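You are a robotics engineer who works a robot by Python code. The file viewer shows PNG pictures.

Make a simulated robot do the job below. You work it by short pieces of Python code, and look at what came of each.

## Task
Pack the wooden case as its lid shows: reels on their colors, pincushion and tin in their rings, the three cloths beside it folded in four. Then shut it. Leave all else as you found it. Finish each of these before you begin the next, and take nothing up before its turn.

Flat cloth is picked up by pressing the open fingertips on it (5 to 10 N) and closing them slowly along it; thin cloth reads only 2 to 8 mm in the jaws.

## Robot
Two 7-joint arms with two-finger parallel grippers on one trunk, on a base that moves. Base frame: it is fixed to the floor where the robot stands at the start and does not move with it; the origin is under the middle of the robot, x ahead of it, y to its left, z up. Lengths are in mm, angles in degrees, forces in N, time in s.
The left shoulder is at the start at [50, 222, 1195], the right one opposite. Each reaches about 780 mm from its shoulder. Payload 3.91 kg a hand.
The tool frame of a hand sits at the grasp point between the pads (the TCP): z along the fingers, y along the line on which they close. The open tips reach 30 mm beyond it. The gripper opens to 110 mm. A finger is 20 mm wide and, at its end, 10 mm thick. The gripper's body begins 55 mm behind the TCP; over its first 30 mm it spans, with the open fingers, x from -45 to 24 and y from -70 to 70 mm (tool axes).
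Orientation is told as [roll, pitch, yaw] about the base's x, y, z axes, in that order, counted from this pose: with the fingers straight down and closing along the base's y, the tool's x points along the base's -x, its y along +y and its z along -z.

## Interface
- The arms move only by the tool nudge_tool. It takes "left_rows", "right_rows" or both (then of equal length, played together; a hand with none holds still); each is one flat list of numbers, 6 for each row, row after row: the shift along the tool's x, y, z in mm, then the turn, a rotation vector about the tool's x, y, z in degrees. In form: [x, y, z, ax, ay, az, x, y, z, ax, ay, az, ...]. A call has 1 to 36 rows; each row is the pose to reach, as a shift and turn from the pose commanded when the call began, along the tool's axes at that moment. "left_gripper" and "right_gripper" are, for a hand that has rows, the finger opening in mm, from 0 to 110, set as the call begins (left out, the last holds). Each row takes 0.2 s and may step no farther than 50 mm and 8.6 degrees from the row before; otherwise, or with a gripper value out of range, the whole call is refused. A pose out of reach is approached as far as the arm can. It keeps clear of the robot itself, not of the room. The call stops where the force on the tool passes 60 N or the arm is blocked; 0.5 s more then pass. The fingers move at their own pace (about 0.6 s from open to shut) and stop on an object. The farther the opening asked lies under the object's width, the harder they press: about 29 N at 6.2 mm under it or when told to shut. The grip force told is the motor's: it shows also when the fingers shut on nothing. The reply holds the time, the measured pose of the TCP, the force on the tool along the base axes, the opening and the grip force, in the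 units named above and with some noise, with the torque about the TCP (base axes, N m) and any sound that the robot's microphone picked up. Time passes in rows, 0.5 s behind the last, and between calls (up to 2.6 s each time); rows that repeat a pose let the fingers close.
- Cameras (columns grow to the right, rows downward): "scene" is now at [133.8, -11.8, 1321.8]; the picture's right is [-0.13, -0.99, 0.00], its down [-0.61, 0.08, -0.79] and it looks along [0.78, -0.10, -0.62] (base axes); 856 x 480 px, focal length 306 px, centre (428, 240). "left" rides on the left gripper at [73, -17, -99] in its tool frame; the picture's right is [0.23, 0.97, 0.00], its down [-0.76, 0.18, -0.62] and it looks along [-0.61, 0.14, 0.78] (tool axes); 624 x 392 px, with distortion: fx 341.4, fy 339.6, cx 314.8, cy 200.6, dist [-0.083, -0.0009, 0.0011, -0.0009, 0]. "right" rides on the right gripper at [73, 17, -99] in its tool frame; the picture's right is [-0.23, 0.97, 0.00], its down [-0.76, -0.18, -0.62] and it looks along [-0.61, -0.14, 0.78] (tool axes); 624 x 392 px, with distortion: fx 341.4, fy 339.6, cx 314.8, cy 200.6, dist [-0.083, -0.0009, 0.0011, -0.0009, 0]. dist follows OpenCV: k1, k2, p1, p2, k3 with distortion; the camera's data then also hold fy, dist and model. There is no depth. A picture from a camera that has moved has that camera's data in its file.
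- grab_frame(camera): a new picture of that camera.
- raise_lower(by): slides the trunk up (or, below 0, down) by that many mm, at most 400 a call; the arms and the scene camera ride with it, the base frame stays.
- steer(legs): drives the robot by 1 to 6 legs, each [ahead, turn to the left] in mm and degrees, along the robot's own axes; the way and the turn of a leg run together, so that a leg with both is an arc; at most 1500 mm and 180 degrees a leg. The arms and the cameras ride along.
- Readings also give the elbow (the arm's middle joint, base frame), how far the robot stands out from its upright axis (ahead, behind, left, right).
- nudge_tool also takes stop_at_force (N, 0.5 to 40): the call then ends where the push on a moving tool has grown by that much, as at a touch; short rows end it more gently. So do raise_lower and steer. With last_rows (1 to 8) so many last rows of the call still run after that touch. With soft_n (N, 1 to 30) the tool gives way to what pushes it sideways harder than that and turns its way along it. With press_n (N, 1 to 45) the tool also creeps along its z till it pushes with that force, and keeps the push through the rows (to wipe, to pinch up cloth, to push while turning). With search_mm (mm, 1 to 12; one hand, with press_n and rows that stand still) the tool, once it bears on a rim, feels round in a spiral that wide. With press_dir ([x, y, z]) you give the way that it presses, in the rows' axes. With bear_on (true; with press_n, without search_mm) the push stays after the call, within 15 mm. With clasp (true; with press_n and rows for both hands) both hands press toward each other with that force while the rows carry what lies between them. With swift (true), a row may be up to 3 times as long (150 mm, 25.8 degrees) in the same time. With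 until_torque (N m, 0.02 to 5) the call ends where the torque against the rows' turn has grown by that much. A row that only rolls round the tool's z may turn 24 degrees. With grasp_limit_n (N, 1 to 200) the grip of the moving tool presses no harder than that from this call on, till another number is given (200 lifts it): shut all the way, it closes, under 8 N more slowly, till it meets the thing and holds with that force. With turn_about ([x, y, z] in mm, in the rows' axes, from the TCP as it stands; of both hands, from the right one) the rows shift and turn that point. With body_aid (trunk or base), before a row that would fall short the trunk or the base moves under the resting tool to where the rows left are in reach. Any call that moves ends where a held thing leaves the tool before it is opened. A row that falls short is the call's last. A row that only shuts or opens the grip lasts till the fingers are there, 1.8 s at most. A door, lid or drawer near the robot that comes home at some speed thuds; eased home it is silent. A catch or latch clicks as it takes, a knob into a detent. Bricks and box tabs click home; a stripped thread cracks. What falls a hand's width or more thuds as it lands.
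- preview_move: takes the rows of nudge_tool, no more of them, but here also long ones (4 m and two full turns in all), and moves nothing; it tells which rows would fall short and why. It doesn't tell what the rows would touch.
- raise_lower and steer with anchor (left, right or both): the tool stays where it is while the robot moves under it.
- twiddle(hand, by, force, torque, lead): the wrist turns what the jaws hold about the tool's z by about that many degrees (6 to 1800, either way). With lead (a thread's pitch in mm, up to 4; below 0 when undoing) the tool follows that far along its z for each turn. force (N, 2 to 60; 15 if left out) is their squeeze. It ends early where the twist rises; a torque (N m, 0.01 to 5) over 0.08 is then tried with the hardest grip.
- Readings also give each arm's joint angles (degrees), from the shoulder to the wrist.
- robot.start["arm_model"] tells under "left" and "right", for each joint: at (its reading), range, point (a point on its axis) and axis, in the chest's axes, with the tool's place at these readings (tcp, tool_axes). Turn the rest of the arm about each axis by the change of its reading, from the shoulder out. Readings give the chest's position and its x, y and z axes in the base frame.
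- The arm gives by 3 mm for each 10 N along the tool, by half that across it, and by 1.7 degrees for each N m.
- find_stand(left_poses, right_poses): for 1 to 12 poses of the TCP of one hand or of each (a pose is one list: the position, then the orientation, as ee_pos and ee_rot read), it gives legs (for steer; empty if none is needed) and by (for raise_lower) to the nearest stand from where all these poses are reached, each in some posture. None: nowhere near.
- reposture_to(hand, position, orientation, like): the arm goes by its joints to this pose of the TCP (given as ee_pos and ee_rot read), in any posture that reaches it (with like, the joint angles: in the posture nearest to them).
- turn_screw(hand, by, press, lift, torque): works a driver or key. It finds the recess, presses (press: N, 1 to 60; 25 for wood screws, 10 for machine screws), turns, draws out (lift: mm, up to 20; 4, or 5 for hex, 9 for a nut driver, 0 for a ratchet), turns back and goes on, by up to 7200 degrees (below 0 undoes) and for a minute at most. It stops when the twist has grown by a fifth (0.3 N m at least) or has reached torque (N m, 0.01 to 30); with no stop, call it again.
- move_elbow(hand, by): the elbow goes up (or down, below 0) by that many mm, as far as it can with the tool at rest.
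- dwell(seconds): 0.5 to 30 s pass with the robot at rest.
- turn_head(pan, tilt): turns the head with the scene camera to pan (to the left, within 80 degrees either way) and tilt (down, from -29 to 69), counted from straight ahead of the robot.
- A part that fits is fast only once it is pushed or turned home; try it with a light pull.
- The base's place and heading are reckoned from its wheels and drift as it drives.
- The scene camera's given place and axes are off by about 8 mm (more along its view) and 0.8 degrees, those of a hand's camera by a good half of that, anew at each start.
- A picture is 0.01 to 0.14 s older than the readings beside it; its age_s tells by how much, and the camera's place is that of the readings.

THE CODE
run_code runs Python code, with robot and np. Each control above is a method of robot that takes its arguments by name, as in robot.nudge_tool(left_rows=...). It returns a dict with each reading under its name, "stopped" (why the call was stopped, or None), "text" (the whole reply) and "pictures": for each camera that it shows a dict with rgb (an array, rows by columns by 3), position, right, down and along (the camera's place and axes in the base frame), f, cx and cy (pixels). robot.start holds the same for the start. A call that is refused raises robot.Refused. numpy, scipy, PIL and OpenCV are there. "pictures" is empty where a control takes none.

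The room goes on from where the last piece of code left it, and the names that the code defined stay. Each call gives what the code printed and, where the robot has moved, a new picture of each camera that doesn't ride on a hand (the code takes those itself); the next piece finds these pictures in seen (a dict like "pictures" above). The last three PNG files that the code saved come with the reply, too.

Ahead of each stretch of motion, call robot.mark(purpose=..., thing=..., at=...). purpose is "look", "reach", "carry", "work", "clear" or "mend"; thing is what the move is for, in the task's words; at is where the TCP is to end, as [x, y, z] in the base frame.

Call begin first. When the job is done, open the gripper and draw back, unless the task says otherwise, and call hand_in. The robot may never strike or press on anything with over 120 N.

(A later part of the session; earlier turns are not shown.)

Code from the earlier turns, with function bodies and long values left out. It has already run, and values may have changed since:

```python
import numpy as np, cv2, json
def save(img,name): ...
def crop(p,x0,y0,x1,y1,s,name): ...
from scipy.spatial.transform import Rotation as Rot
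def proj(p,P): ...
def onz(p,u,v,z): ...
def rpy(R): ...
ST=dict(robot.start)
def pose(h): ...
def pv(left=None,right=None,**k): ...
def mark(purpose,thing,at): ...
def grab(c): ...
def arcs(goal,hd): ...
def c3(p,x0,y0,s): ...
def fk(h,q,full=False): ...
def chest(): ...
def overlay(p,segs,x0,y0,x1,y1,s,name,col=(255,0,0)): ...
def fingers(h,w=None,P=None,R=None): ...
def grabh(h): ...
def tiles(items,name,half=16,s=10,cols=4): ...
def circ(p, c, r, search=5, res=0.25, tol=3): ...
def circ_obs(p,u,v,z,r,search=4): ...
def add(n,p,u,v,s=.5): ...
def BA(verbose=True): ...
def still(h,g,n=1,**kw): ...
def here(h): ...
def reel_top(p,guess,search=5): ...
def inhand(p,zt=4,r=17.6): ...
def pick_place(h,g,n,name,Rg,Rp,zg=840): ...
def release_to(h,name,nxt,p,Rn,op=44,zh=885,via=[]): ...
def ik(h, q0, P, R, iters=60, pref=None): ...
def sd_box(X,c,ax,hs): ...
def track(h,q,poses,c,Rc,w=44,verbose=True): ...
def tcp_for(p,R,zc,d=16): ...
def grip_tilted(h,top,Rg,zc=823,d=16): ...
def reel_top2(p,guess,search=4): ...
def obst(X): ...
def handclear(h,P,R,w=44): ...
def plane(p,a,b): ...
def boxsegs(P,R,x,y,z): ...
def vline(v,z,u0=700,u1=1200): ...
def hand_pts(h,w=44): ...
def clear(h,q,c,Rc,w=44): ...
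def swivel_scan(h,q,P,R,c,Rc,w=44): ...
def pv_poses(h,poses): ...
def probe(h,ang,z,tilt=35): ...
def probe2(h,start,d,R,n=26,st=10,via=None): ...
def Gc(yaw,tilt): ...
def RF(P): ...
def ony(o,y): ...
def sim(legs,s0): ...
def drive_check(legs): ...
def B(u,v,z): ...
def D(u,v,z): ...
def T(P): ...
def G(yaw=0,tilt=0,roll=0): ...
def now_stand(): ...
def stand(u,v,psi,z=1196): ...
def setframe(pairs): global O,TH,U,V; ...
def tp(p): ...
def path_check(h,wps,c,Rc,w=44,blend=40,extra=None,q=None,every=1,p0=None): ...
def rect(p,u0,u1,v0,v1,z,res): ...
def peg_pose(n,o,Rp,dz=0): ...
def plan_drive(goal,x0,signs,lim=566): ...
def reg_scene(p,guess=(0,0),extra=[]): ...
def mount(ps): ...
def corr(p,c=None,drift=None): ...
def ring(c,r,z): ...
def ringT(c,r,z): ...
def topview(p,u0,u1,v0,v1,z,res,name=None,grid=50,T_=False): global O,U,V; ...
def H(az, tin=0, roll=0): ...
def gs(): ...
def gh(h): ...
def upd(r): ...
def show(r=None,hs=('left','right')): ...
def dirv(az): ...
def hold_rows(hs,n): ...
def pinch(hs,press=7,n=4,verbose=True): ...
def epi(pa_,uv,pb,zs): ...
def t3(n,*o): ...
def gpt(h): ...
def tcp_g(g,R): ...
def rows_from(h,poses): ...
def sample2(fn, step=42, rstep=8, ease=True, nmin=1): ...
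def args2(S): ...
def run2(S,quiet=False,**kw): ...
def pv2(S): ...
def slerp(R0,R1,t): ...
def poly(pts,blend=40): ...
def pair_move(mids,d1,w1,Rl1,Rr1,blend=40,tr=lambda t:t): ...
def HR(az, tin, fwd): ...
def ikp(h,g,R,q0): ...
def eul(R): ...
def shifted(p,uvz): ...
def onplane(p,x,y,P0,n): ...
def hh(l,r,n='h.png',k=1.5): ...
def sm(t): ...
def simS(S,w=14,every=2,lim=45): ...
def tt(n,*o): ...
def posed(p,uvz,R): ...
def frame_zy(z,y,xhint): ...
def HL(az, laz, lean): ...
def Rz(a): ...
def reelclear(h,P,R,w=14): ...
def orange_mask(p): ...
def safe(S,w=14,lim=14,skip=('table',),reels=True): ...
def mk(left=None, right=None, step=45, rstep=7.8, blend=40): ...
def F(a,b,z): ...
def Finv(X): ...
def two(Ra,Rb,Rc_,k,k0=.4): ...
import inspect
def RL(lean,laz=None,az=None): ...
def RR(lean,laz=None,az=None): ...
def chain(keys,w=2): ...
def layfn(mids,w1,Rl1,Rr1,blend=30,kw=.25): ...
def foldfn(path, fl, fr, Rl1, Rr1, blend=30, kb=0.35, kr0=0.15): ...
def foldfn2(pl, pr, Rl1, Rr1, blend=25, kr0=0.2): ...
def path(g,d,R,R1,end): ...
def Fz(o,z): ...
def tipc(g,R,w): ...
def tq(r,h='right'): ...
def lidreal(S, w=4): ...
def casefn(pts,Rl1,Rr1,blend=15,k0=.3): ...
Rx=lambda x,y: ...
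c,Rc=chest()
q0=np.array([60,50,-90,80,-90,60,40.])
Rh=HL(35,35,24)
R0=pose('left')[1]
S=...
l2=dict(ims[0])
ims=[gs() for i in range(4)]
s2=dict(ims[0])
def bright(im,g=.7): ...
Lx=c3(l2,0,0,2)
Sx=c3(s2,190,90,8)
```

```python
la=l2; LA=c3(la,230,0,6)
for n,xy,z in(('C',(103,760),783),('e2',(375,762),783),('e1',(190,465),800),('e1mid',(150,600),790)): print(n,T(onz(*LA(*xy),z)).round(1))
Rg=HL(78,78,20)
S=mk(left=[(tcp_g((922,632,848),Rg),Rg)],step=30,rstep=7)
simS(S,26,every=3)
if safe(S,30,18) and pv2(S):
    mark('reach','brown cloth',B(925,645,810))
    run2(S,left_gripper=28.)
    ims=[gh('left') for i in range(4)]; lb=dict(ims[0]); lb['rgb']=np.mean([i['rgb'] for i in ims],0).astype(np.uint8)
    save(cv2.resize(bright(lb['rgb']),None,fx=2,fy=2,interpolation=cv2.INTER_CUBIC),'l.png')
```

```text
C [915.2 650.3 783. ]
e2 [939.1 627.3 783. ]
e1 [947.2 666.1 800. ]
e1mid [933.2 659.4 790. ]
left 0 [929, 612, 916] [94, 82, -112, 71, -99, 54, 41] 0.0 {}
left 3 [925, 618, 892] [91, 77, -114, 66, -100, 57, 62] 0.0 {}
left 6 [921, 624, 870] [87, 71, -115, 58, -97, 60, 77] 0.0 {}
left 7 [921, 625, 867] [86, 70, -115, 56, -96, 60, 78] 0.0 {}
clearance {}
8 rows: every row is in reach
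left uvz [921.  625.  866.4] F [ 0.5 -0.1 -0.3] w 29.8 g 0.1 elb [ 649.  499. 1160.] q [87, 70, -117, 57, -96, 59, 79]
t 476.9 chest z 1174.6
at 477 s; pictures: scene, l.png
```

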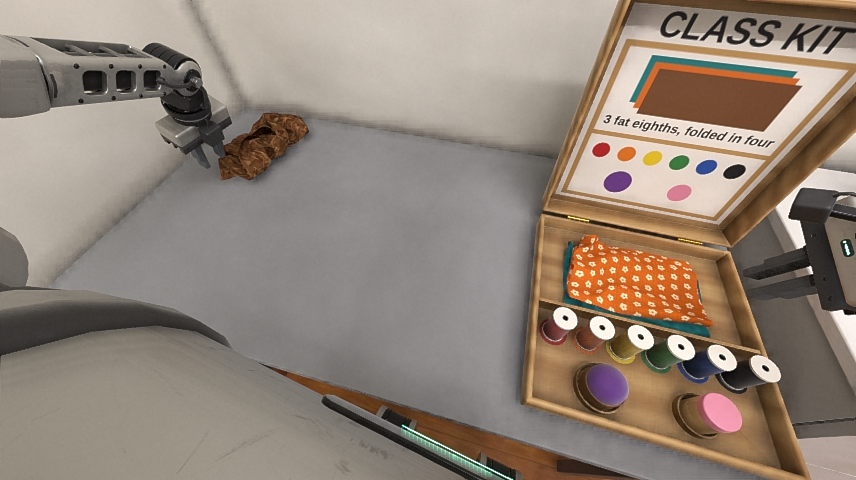

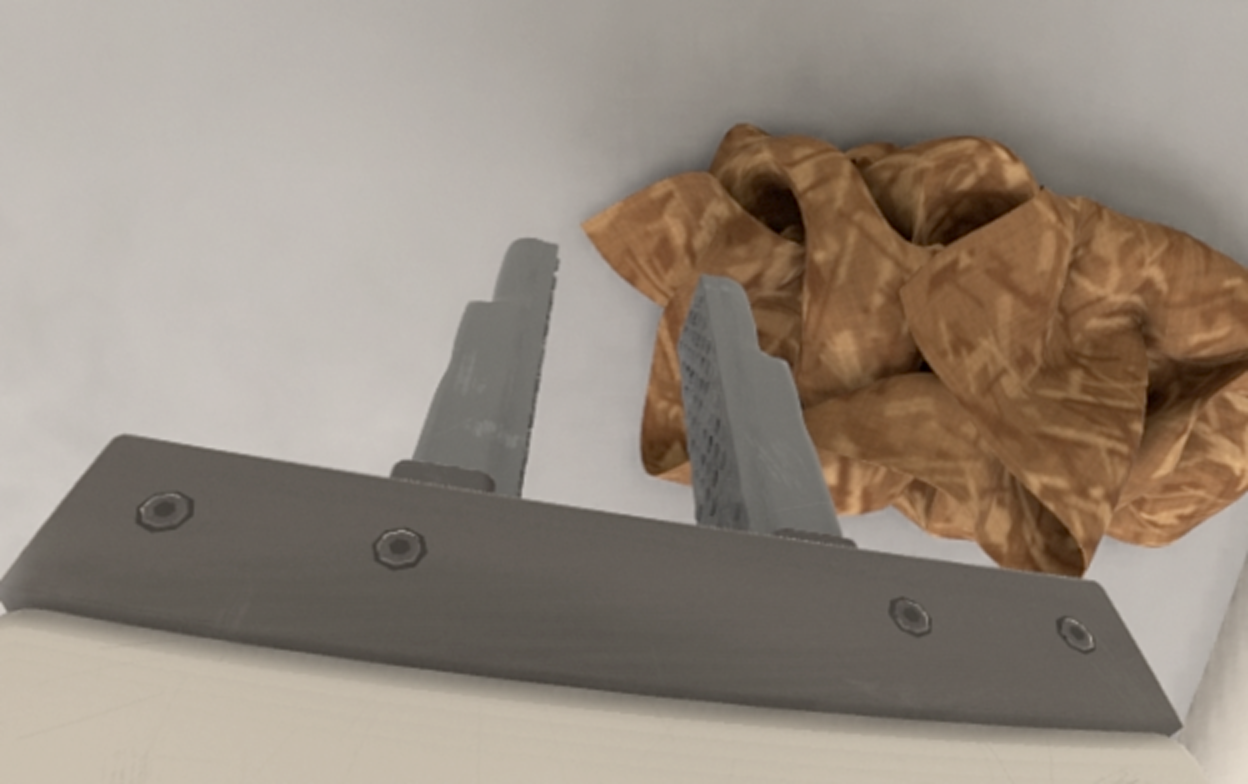

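```python
crop(bright(lb['rgb']),280,50,600,300,3.8,'lc.png')
ims=[gs() for i in range(4)]; sb=dict(ims[0]); sb['rgb']=np.mean([i['rgb'] for i in ims],0).astype(np.uint8)
crop(bright(sb['rgb']),225,105,315,175,13,'sc.png')
crop(bright(la['rgb']),320,0,580,130,4.8,'la.png')
LB=c3(lb,0,0,2); LA2=c3(la,0,0,2)
tt('C1',LA(103,760),LB(581,226)); tt('e1',LA(195,465),LB(708,172)); tt('e2',LA(375,762),LB(667,307))
tt('C2',LA(692,335),LB(900,293))
```

```text
C1 [914.6 649.7 782.6] [0.8, 0.8]
e1 [947.2 665.  801.1] [0.7, 0.7]
e2 [938.8 627.2 791.2] [0.7, 0.7]
C2 [991.5 637.7 826.5] [1.2, 1.2]
at 477 s; pictures: lc.png, sc.png, la.png
```

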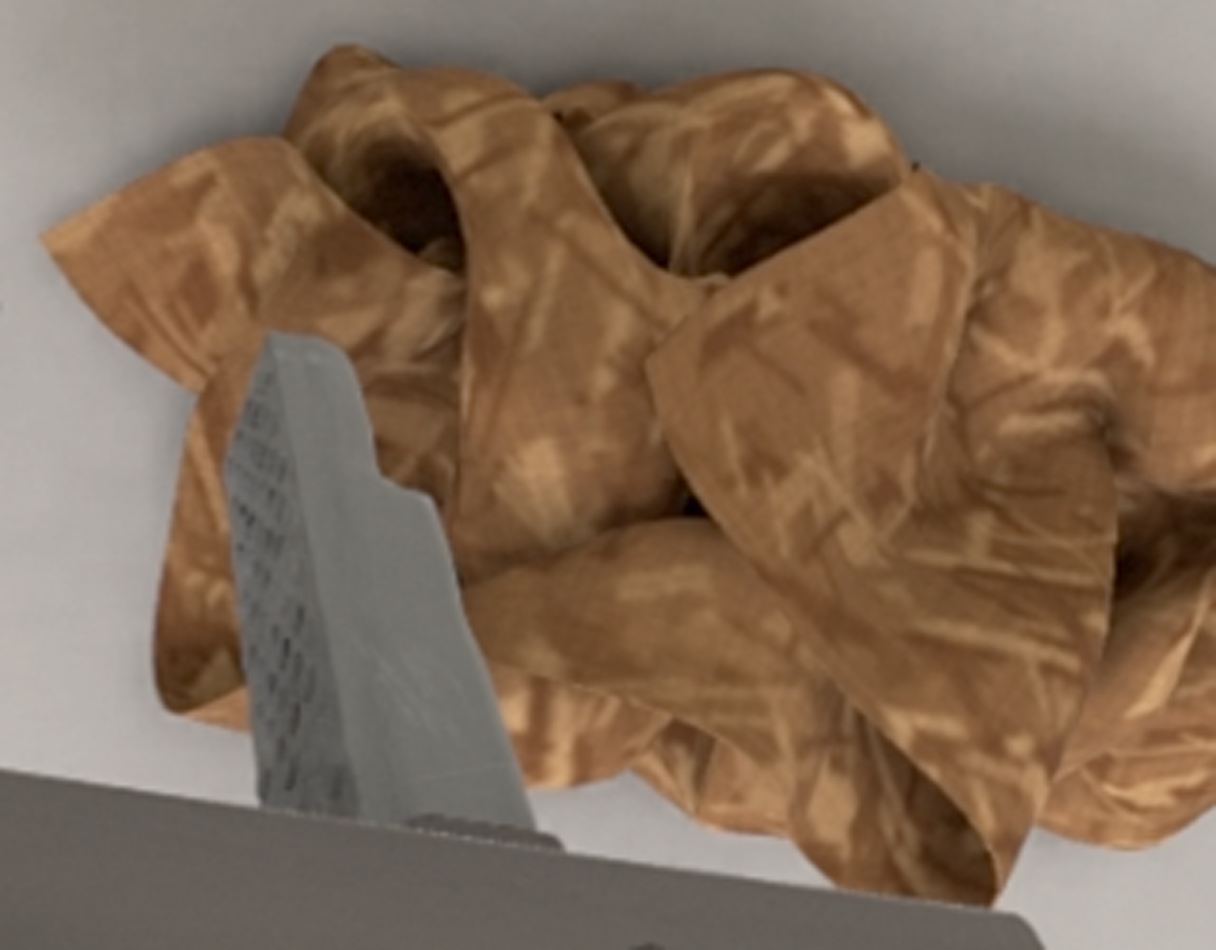

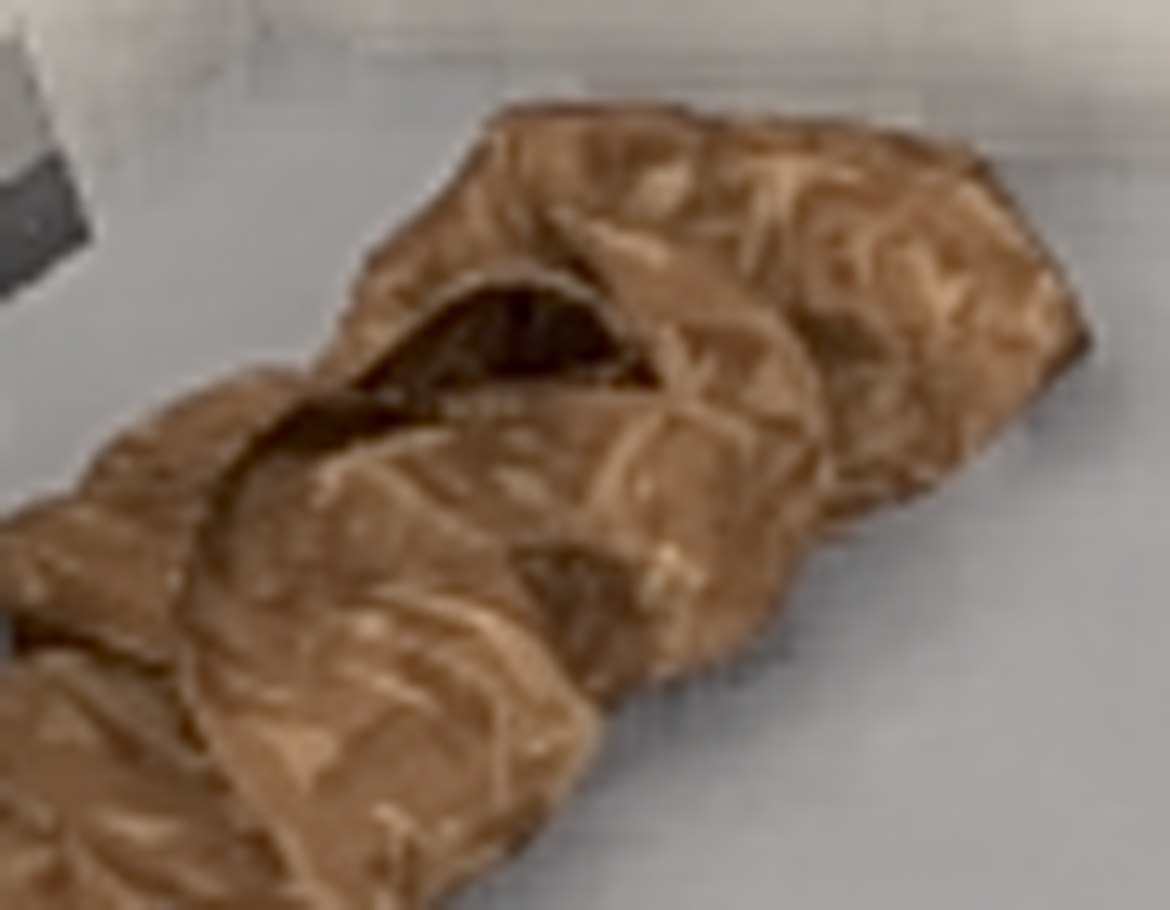

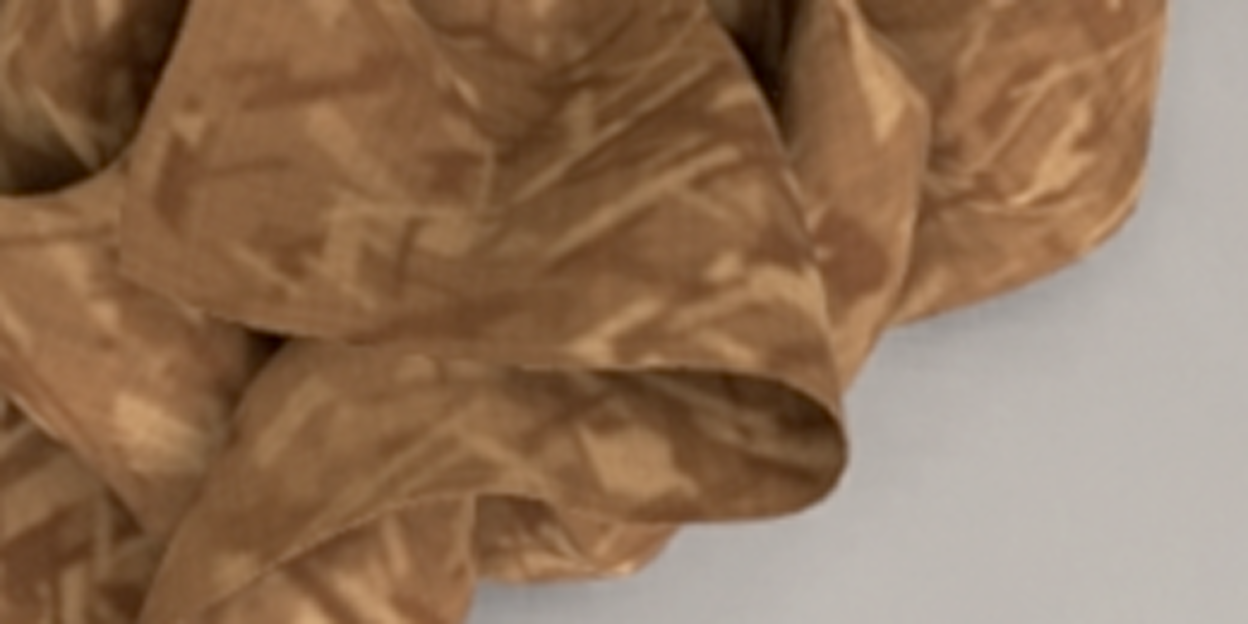

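```python
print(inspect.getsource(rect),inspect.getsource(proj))
from scipy.ndimage import gaussian_filter as gfl
def sweep(pa,pb,u0,u1,v0,v1,zs,res=.7,sig=5):
    sc=[]
    for z in zs:
        A=rect(pa,u0,u1,v0,v1,z,res)[0].astype(float).mean(2); Bq=rect(pb,u0,u1,v0,v1,z,res)[0].astype(float).mean(2)
        m=((A>1)&(Bq>1)).astype(float)
        A=np.log(A+8); Bq=np.log(Bq+8); A-=gfl(A,sig); Bq-=gfl(Bq,sig)
        n=gfl(A*Bq,sig)/np.sqrt(gfl(A*A,sig)*gfl(Bq*Bq,sig)+1e-7); sc.append(n*(gfl(m,3)>.98))
    sc=np.array(sc); return np.array(zs)[sc.argmax(0)],sc.max(0)
zs=np.arange(780,872,1.5); Z,Q=sweep(la,lb,900,1070,540,700,zs)
base=rect(lb,900,1070,540,700,830,.7)[0]
col=cv2.applyColorMap(((Z-780)/90*255).astype(np.uint8),cv2.COLORMAP_JET)[:,:,::-1].copy(); col[Q<.6]=0
im=cv2.resize(np.hstack([bright(base),col]),None,fx=3,fy=3,interpolation=cv2.INTER_NEAREST); save(im,'z.png')
vs=np.arange(680,560,-10); print('     ',vs)
for u in range(1050,930,-8): print(u,' '.join(('%4d'%Z[int((1070-u)/.7),int((700-v)/.7)] if Q[int((1070-u)/.7),int((700-v)/.7)]>.6 else '   .') for v in vs))
```

```text
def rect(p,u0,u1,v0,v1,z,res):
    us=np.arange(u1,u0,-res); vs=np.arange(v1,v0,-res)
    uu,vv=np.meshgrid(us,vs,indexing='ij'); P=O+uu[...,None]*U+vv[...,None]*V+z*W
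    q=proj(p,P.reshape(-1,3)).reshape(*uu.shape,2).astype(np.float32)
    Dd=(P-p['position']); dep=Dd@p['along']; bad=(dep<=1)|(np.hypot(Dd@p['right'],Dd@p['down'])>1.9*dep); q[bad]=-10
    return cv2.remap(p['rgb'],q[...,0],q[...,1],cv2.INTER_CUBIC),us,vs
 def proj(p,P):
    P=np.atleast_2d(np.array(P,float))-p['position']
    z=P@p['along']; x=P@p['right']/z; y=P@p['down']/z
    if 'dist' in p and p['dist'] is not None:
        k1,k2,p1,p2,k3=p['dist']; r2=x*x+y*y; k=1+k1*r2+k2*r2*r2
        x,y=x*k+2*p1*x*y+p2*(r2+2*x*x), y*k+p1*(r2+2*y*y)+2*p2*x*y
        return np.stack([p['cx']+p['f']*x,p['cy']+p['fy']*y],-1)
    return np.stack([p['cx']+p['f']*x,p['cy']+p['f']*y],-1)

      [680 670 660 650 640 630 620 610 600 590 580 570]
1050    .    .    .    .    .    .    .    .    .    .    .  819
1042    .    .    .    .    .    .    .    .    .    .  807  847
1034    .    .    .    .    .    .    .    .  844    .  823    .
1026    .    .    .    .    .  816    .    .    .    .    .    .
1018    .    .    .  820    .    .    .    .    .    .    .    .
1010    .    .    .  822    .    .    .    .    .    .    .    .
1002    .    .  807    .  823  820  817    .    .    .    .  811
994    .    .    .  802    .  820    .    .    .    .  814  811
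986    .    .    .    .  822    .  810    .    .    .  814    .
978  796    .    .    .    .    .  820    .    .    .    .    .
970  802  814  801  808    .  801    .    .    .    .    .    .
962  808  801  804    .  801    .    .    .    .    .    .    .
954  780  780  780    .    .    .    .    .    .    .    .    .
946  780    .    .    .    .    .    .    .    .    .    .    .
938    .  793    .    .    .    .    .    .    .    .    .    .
at 477 s; pictures: z.png
```

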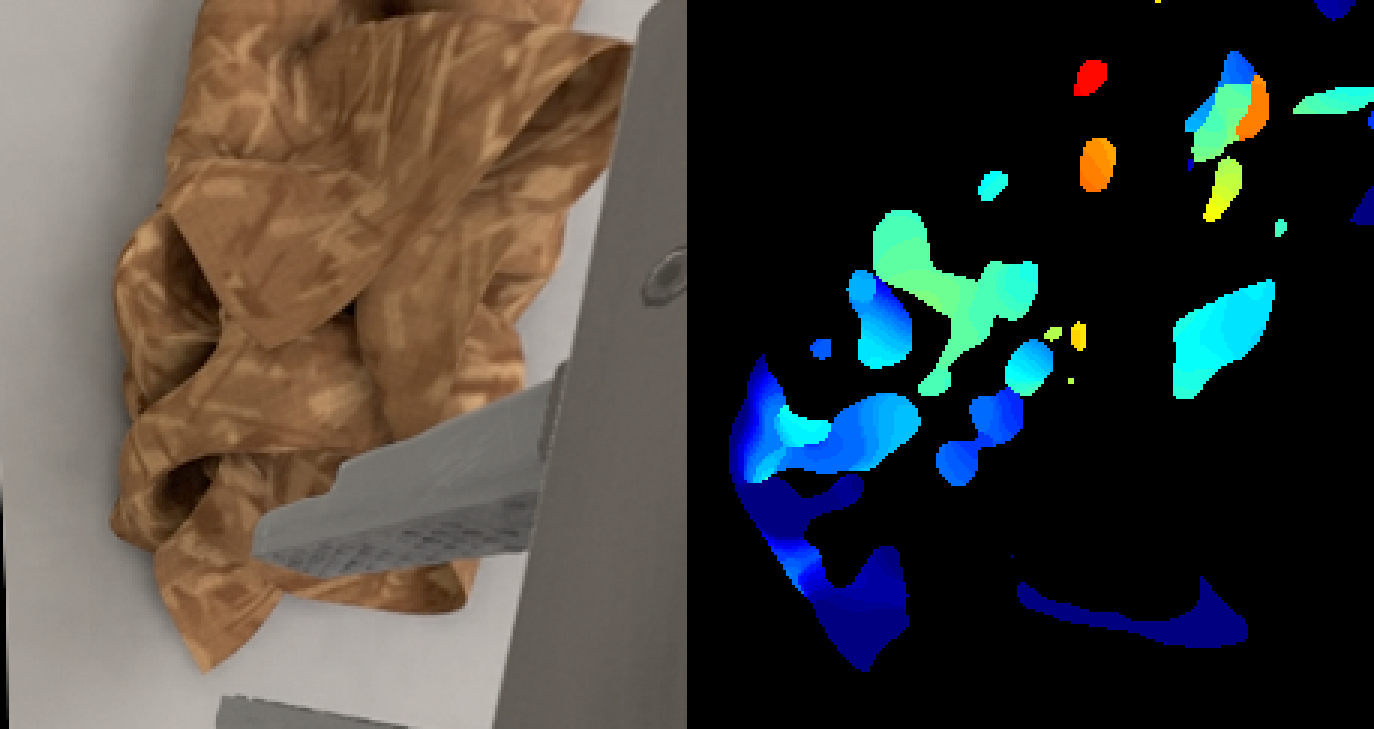

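```python
def sweep2(pa,pb,u0,u1,v0,v1,zs,perp,res=.7,sig=5,offs=(-2,-1,0,1,2)):
    best=None
    for o in offs:
        pc=dict(pb); pc['position']=pb['position']+perp*o
        Z,Q=sweep(pa,pc,u0,u1,v0,v1,zs,res,sig); print(o,round(float((Q>.6).mean()),3),end=' | ')
        if best is None or (Q>.6).mean()>best[0]: best=((Q>.6).mean(),o,Z,Q)
    return best
bl=lb['position']-la['position']; vd=B(1000,620,815)-lb['position']; perp=np.cross(bl,vd); perp/=np.linalg.norm(perp); print(T(la['position']),T(lb['position']))
_,o,Z,Q=sweep2(la,lb,900,1070,540,700,zs,perp,offs=(-3,-2.3,-1.6,-.8,.8,1.6,2.3,3)); print(o)
print('    ',' '.join('%4d'%v for v in range(680,550,-8)))
for u in range(1058,930,-6): print('%4d'%u,' '.join(('%4d'%Z[int((1070-u)/.7),int((700-v)/.7)] if Q[int((1070-u)/.7),int((700-v)/.7)]>.6 else '   .') for v in range(680,550,-8)))
col=cv2.applyColorMap(((Z-780)/70*255).clip(0,255).astype(np.uint8),cv2.COLORMAP_JET)[:,:,::-1].copy(); col[Q<.55]=0
base=rect(lb,900,1070,540,700,820,.7)[0]
save(cv2.resize(np.hstack([bright(base),col]),None,fx=3,fy=3,interpolation=cv2.INTER_NEAREST),'z.png')
print(proj(sb,B(914.6,649.7,782.6)),(np.array([245,720])+.5)/8-.5+[190,90],(proj(sb,B(991.5,637.7,826.5))-[225,105])*13)
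```

```text
[ 942.6  641.8 1040.7] [910.6 663.8 984.5]
-3 0.187 | -2.3 0.326 | -1.6 0.355 | -0.8 0.277 | 0.8 0.095 | 1.6 0.068 | 2.3 0.055 | 3 0.045 | -1.6
      680  672  664  656  648  640  632  624  616  608  600  592  584  576  568  560  552
1058    .    .    .    .    .    .    .    .  810  828    .    .    .    .    .    .    .
1052    .    .    .    .    .    .    .    .  813  859  837  841  841    .    .    .    .
1046    .    .    .    .    .    .    .    .  816  823  838  844  844    .    .    .    .
1040    .    .    .    .    .    .    .  814  817  825  838  846  847  850  831    .  811
1034    .    .    .    .    .    .  816  817  819  826  837  846  849  829  832  822  816
1028    .    .    .    .    .  814  819  820  825  828  841  846  850  834  834  826    .
1022    .    .    .    .  816  817  819  823  828  831  837  846  837  837  795  810  787
1016    .    .    .  817  817  819  822  826  829  835  838  847    .    .    .  796    .
1010    .    .    .  817  819  820  823  828  831  837  840    .    .    .    .    .    .
1004    .    .  808  810  820  822  825  828  828  838  844    .    .    .  780    .    .
 998    .    .    .  813  813  823  825  826  826  837  846    .  816  814  811    .    .
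 992    .    .    .  820  820  825  823  822  825  835    .    .  817  814  811    .    .
 986  783    .    .  823  823  825  822  817  816  835    .    .  817  816    .    .    .
 980  789    .  817  822  823  822    .  817  822    .    .    .  817    .    .    .    .
 974  789  810  813  813  814    .    .  781    .    .    .    .    .    .    .    .    .
 968  784  808  810  813  814    .  790    .    .    .    .    .    .    .    .    .    .
 962  780  798  793  811  808  799    .    .    .    .    .    .    .    .    .    .    .
 956  780  780  792  810  810  801    .    .    .    .    .    .    .    .    .    .    .
 950  780  780    .  808    .    .    .    .    .    .    .    .    .    .    .    .    .
 944  783  784  783  783  783  781    .  780  780    .    .    .    .    .    .    .    .
 938    .  784  783  781  780  780  783  783  780  780  780  780  780    .    .    .    .
 932    .  783  780  780  780    .    .  781  780  780  780  780  780  780    .    .    .
[[213.8 184.4]] [220.2 179.6] [[ 52.9 570.5]]
at 477 s; pictures: z.png
```

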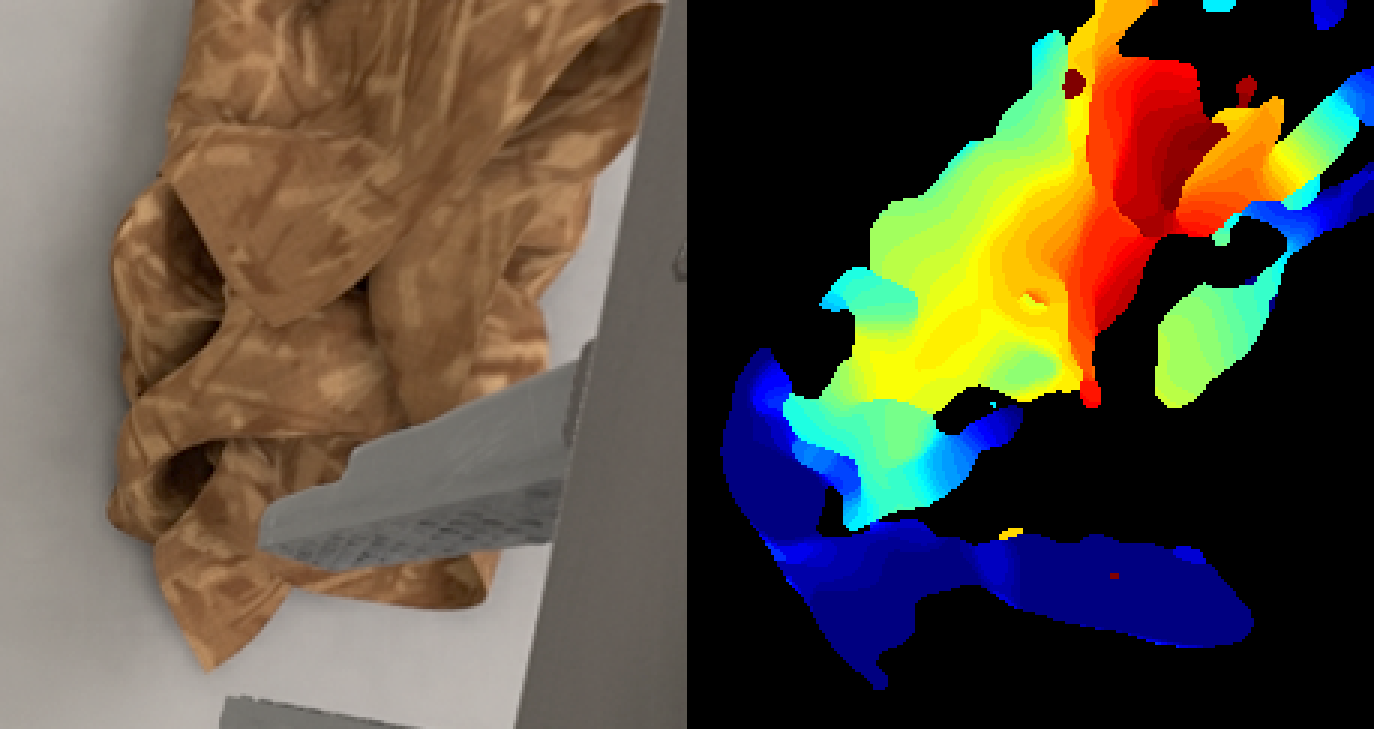

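```python
c,Rc=chest(); q0=np.array(ST['left_joint angles'])
C1=np.array([914.6,649.7,782.6]); dg=dirv(-9)
def Rs(lean,fwd): return Rot.from_rotvec(D(*np.cross([0,0,-1.],dg))*np.radians(fwd)).as_matrix()@HL(81,81,lean)
for lean in(8,11,14,18):
    R=Rs(lean,2.5); g=C1+dg*15+dirv(81)*2; g[2]=793
    q,e,el,cl=ikp('left',g,R,q0); print(lean,q.round().astype(int).tolist(),round(e,2),cl)
    pv2(mk(left=[(tcp_g(g,R),R)]))
```

```text
8 [66, 50, -106, 8, -61, 62, 44] 0.02 {}
3 rows: left hand would fall short: row 3 (row 3: the arm is stretched; short by 4.0 mm and 1.0 degrees; the last pose is in reach with the trunk moved by -50.0 mm; with body_aid the robot looks for a place from which the rows are in reach)
11 [69, 56, -109, 21, -67, 58, 53] 0.0 {}
2 rows: every row is in reach
14 [72, 59, -112, 30, -72, 54, 61] 0.0 {}
2 rows: every row is in reach
18 [74, 61, -115, 38, -80, 51, 70] 0.0 {}
2 rows: every row is in reach
at 477 s; pictures: scene
```

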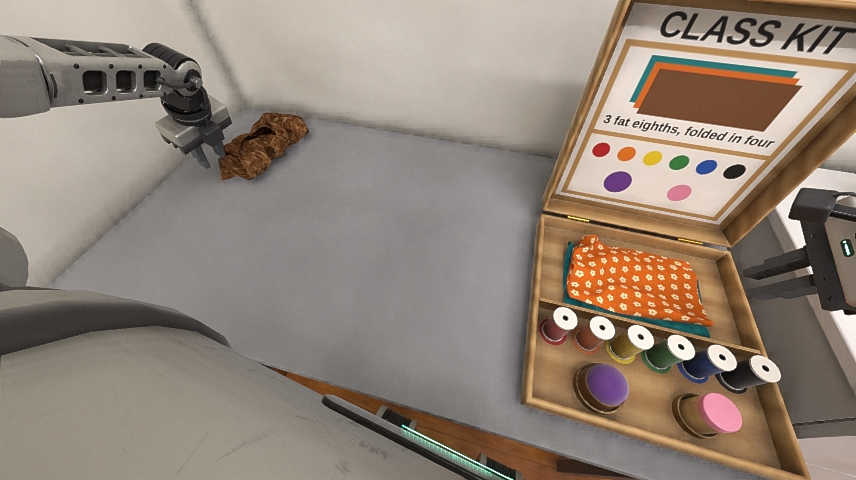

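```python
Rg=Rs(14,2); g=C1+dg*17+dirv(81)*2; g[2]=812
S=mk(left=[(tcp_g(g+[0,0,12],Rg),Rg),(tcp_g(g,Rg),Rg)],step=18,rstep=5)
if safe(S,26,18) and pv2(S):
    mark('reach','brown cloth',tcp_g([g[0],g[1],792],Rg))
    run2(S,left_gripper=25.)
    lc=gh('left'); lc['rgb']=bright(lc['rgb'])
    P,R=pose('left'); sg=fingers('left',P=P-[0,0,20],R=R)
    overlay(lc,fingers('left')+[[B(*C1)]],230,60,430,230,6,'lc.png',(0,0,255))
    overlay(lc,sg,230,60,430,230,6,'ld.png',(0,255,0))
```

```text
clearance {('left', 'table'): (20, 2)}
3 rows: every row is in reach
left uvz [930.5 643.8 830.9] F [-0.4  0.9 -1.9] w 24.6 g 0.1 elb [ 684.  470. 1124.] q [75, 60, -111, 32, -76, 57, 62]
t 478.0 chest z 1174.6
at 478 s; pictures: scene, lc.png, ld.png
```

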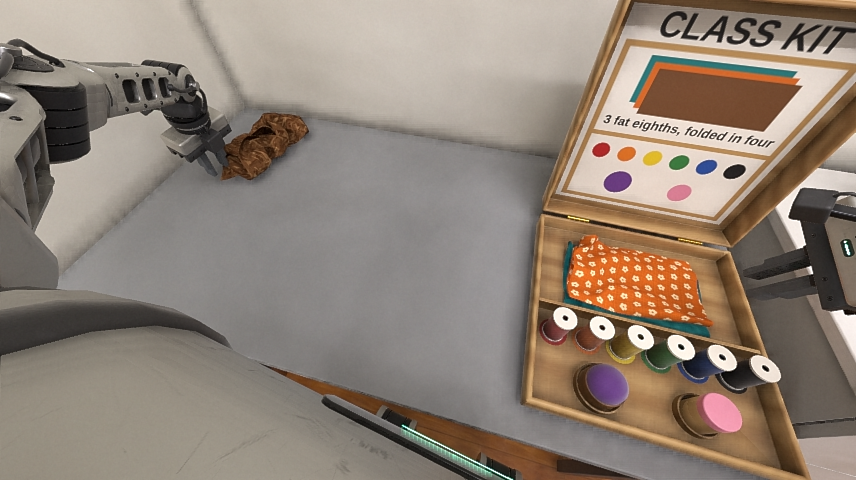

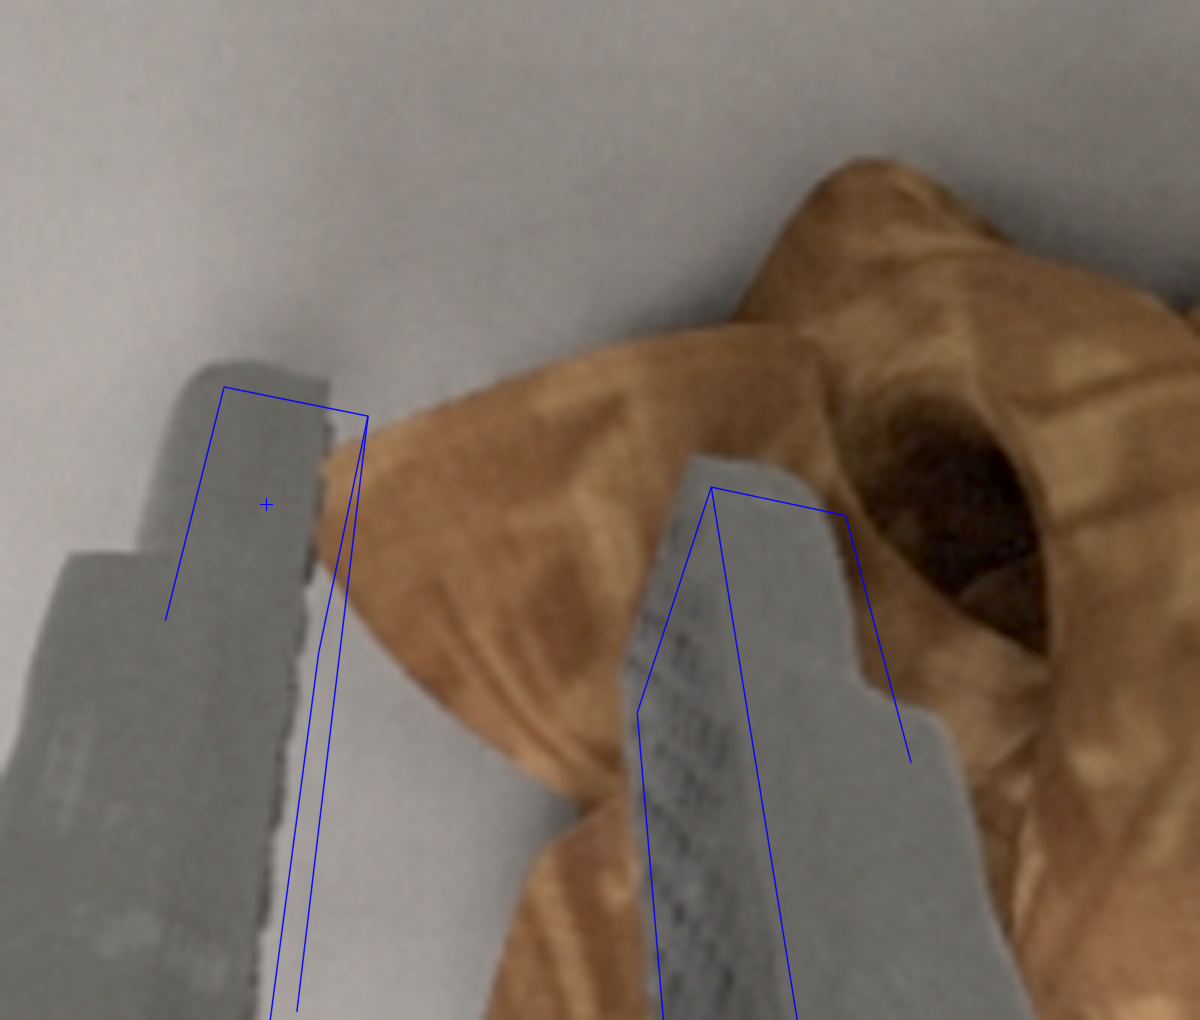

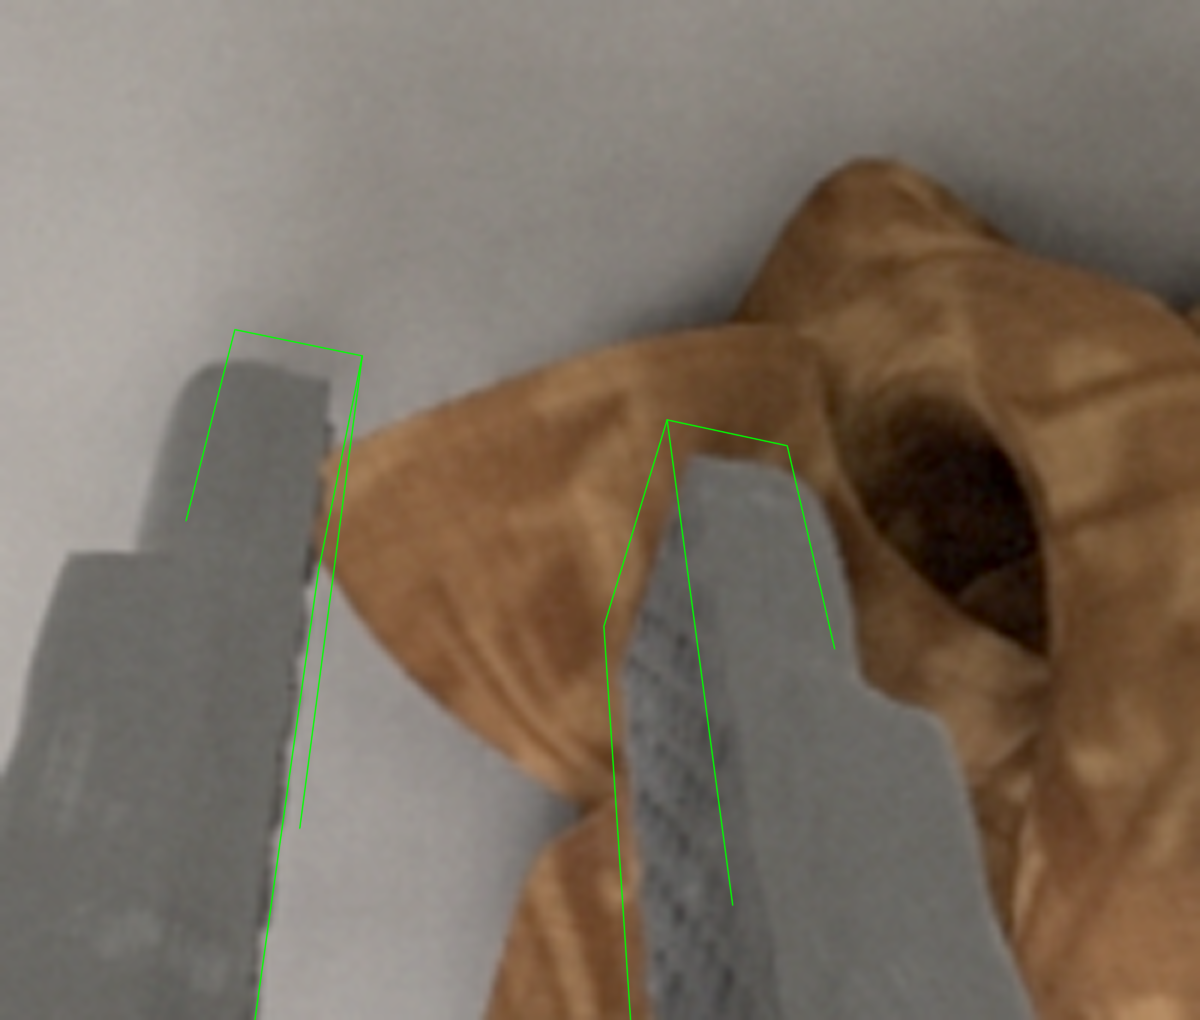

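```python
g=gpt('left')+dg*2; g[2]=794.5
S=mk(left=[(tcp_g(g,Rg),Rg)],step=8)
mark('reach','brown cloth',S['left'][-1][0])
run2(S)
r=upd(robot.nudge_tool(**hold_rows(['left'],4),press_n=6)); show(r,['left']); print(gpt('left'))
lc=gh('left'); crop(bright(lc['rgb']),230,60,430,230,5,'lc.png')
r=upd(robot.nudge_tool(**hold_rows(['left'],3),left_gripper=0.,press_n=6,grasp_limit_n=7)); show(r,['left']); print(gpt('left'))
lc=gh('left'); crop(bright(lc['rgb']),230,60,430,230,5,'ld.png')
```

```text
left uvz [931.9 644.1 814.5] F [-0.3  0.4 -0.4] w 24.6 g 0.1 elb [ 693.  458. 1109.] q [70, 57, -109, 26, -73, 56, 58]
t 479.1 chest z 1174.6
left uvz [932.1 645.2 813. ] F [-0.2 -0.5  5.4] w 24.6 g 0.0 elb [ 696.  453. 1104.] q [69, 56, -108, 23, -72, 56, 57]
t 480.0 chest z 1174.6
[933.4 649.8 793.6]
left uvz [932.8 645.6 812.8] F [ 1.4 -0.9  6.4] w 0.0 g 6.8 elb [ 695.  456. 1105.] q [70, 56, -108, 24, -72, 56, 58]
t 482.2 chest z 1174.6
[934.4 650.3 793.4]
at 482 s; pictures: scene, lc.png, ld.png
```

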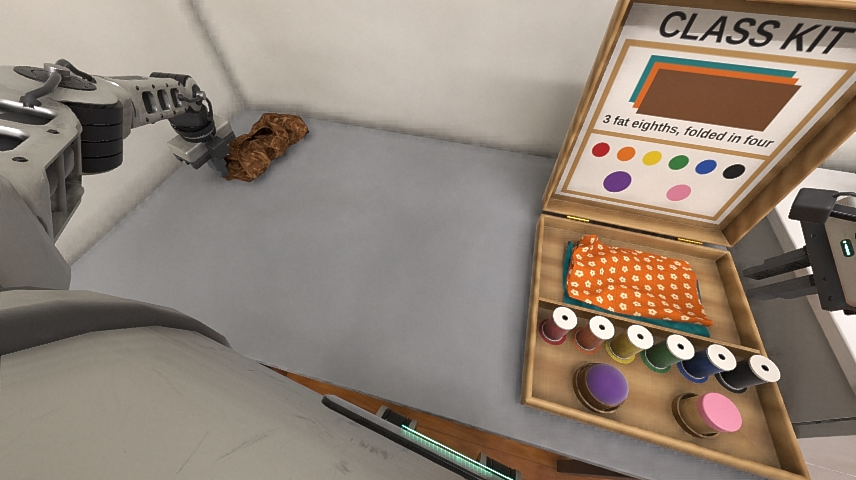

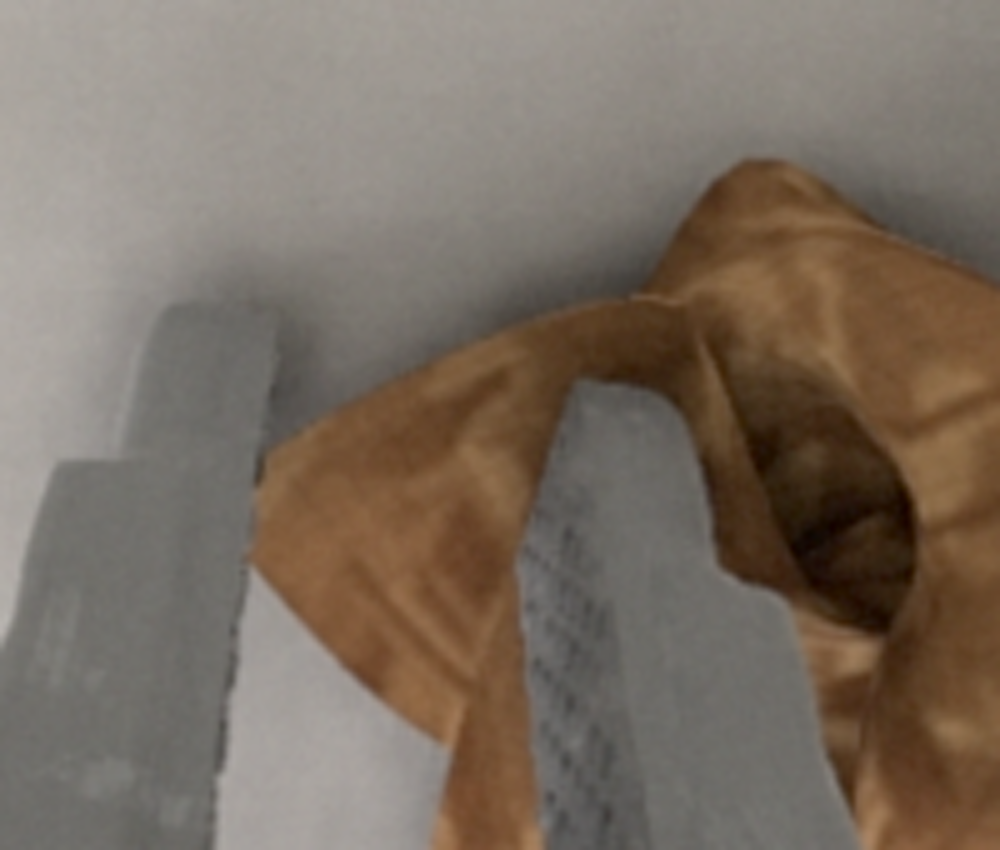

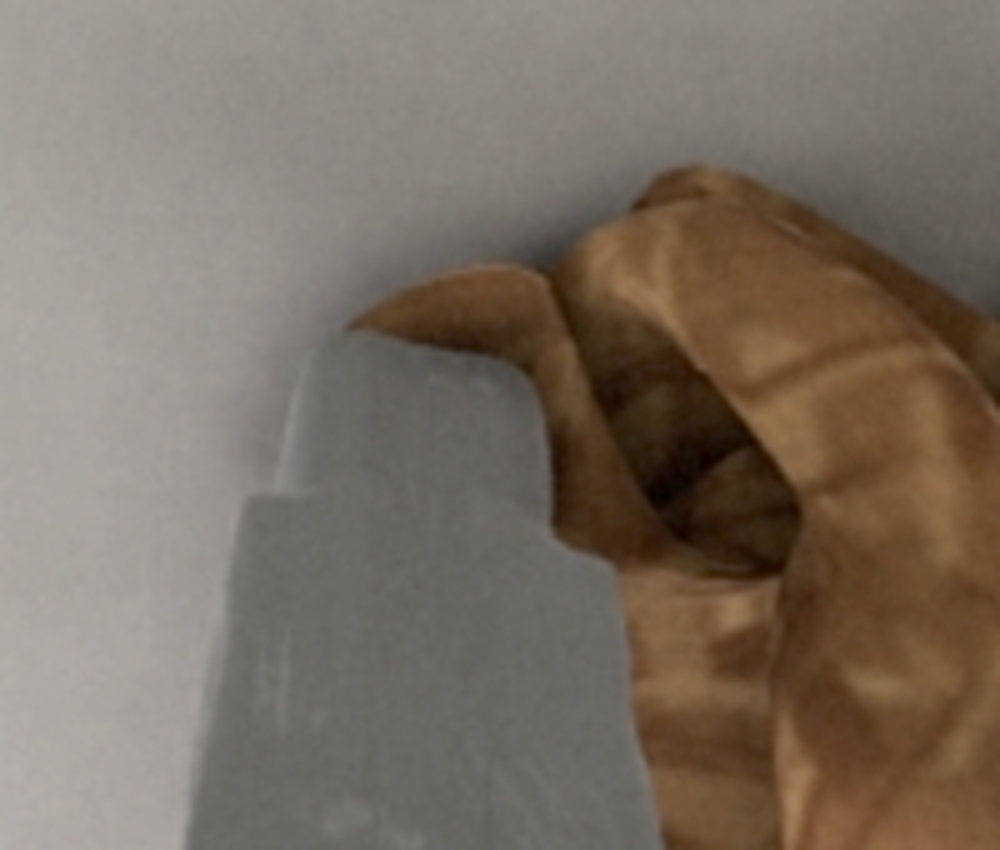

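```python
g=gpt('left')
S=mk(left=[(tcp_g(g+[-6,-4,26],Rg),Rg)],step=12)
mark('mend','brown cloth',S['left'][-1][0])
run2({'left':S['left'][:2]},quiet=True)
S=mk(left=[(tcp_g(g+[-6,-4,26],Rg),Rg)],step=12)
run2(S,left_gripper=44.)
ims=[gh('left') for i in range(3)]; ld=dict(ims[0]); ld['rgb']=np.mean([i['rgb'] for i in ims],0).astype(np.uint8)
crop(bright(ld['rgb']),220,50,480,250,4.8,'ld.png')
s2=gs(); crop(bright(s2['rgb']),190,120,290,200,11,'sc.png')
```

```text
left uvz [927.4 641.5 839.1] F [ 0.2 -1.3 -3.3] w 43.5 g 0.1 elb [ 675.  479. 1134.] q [77, 64, -112, 38, -79, 57, 65]
t 483.8 chest z 1174.6
at 484 s; pictures: scene, ld.png, sc.png
```

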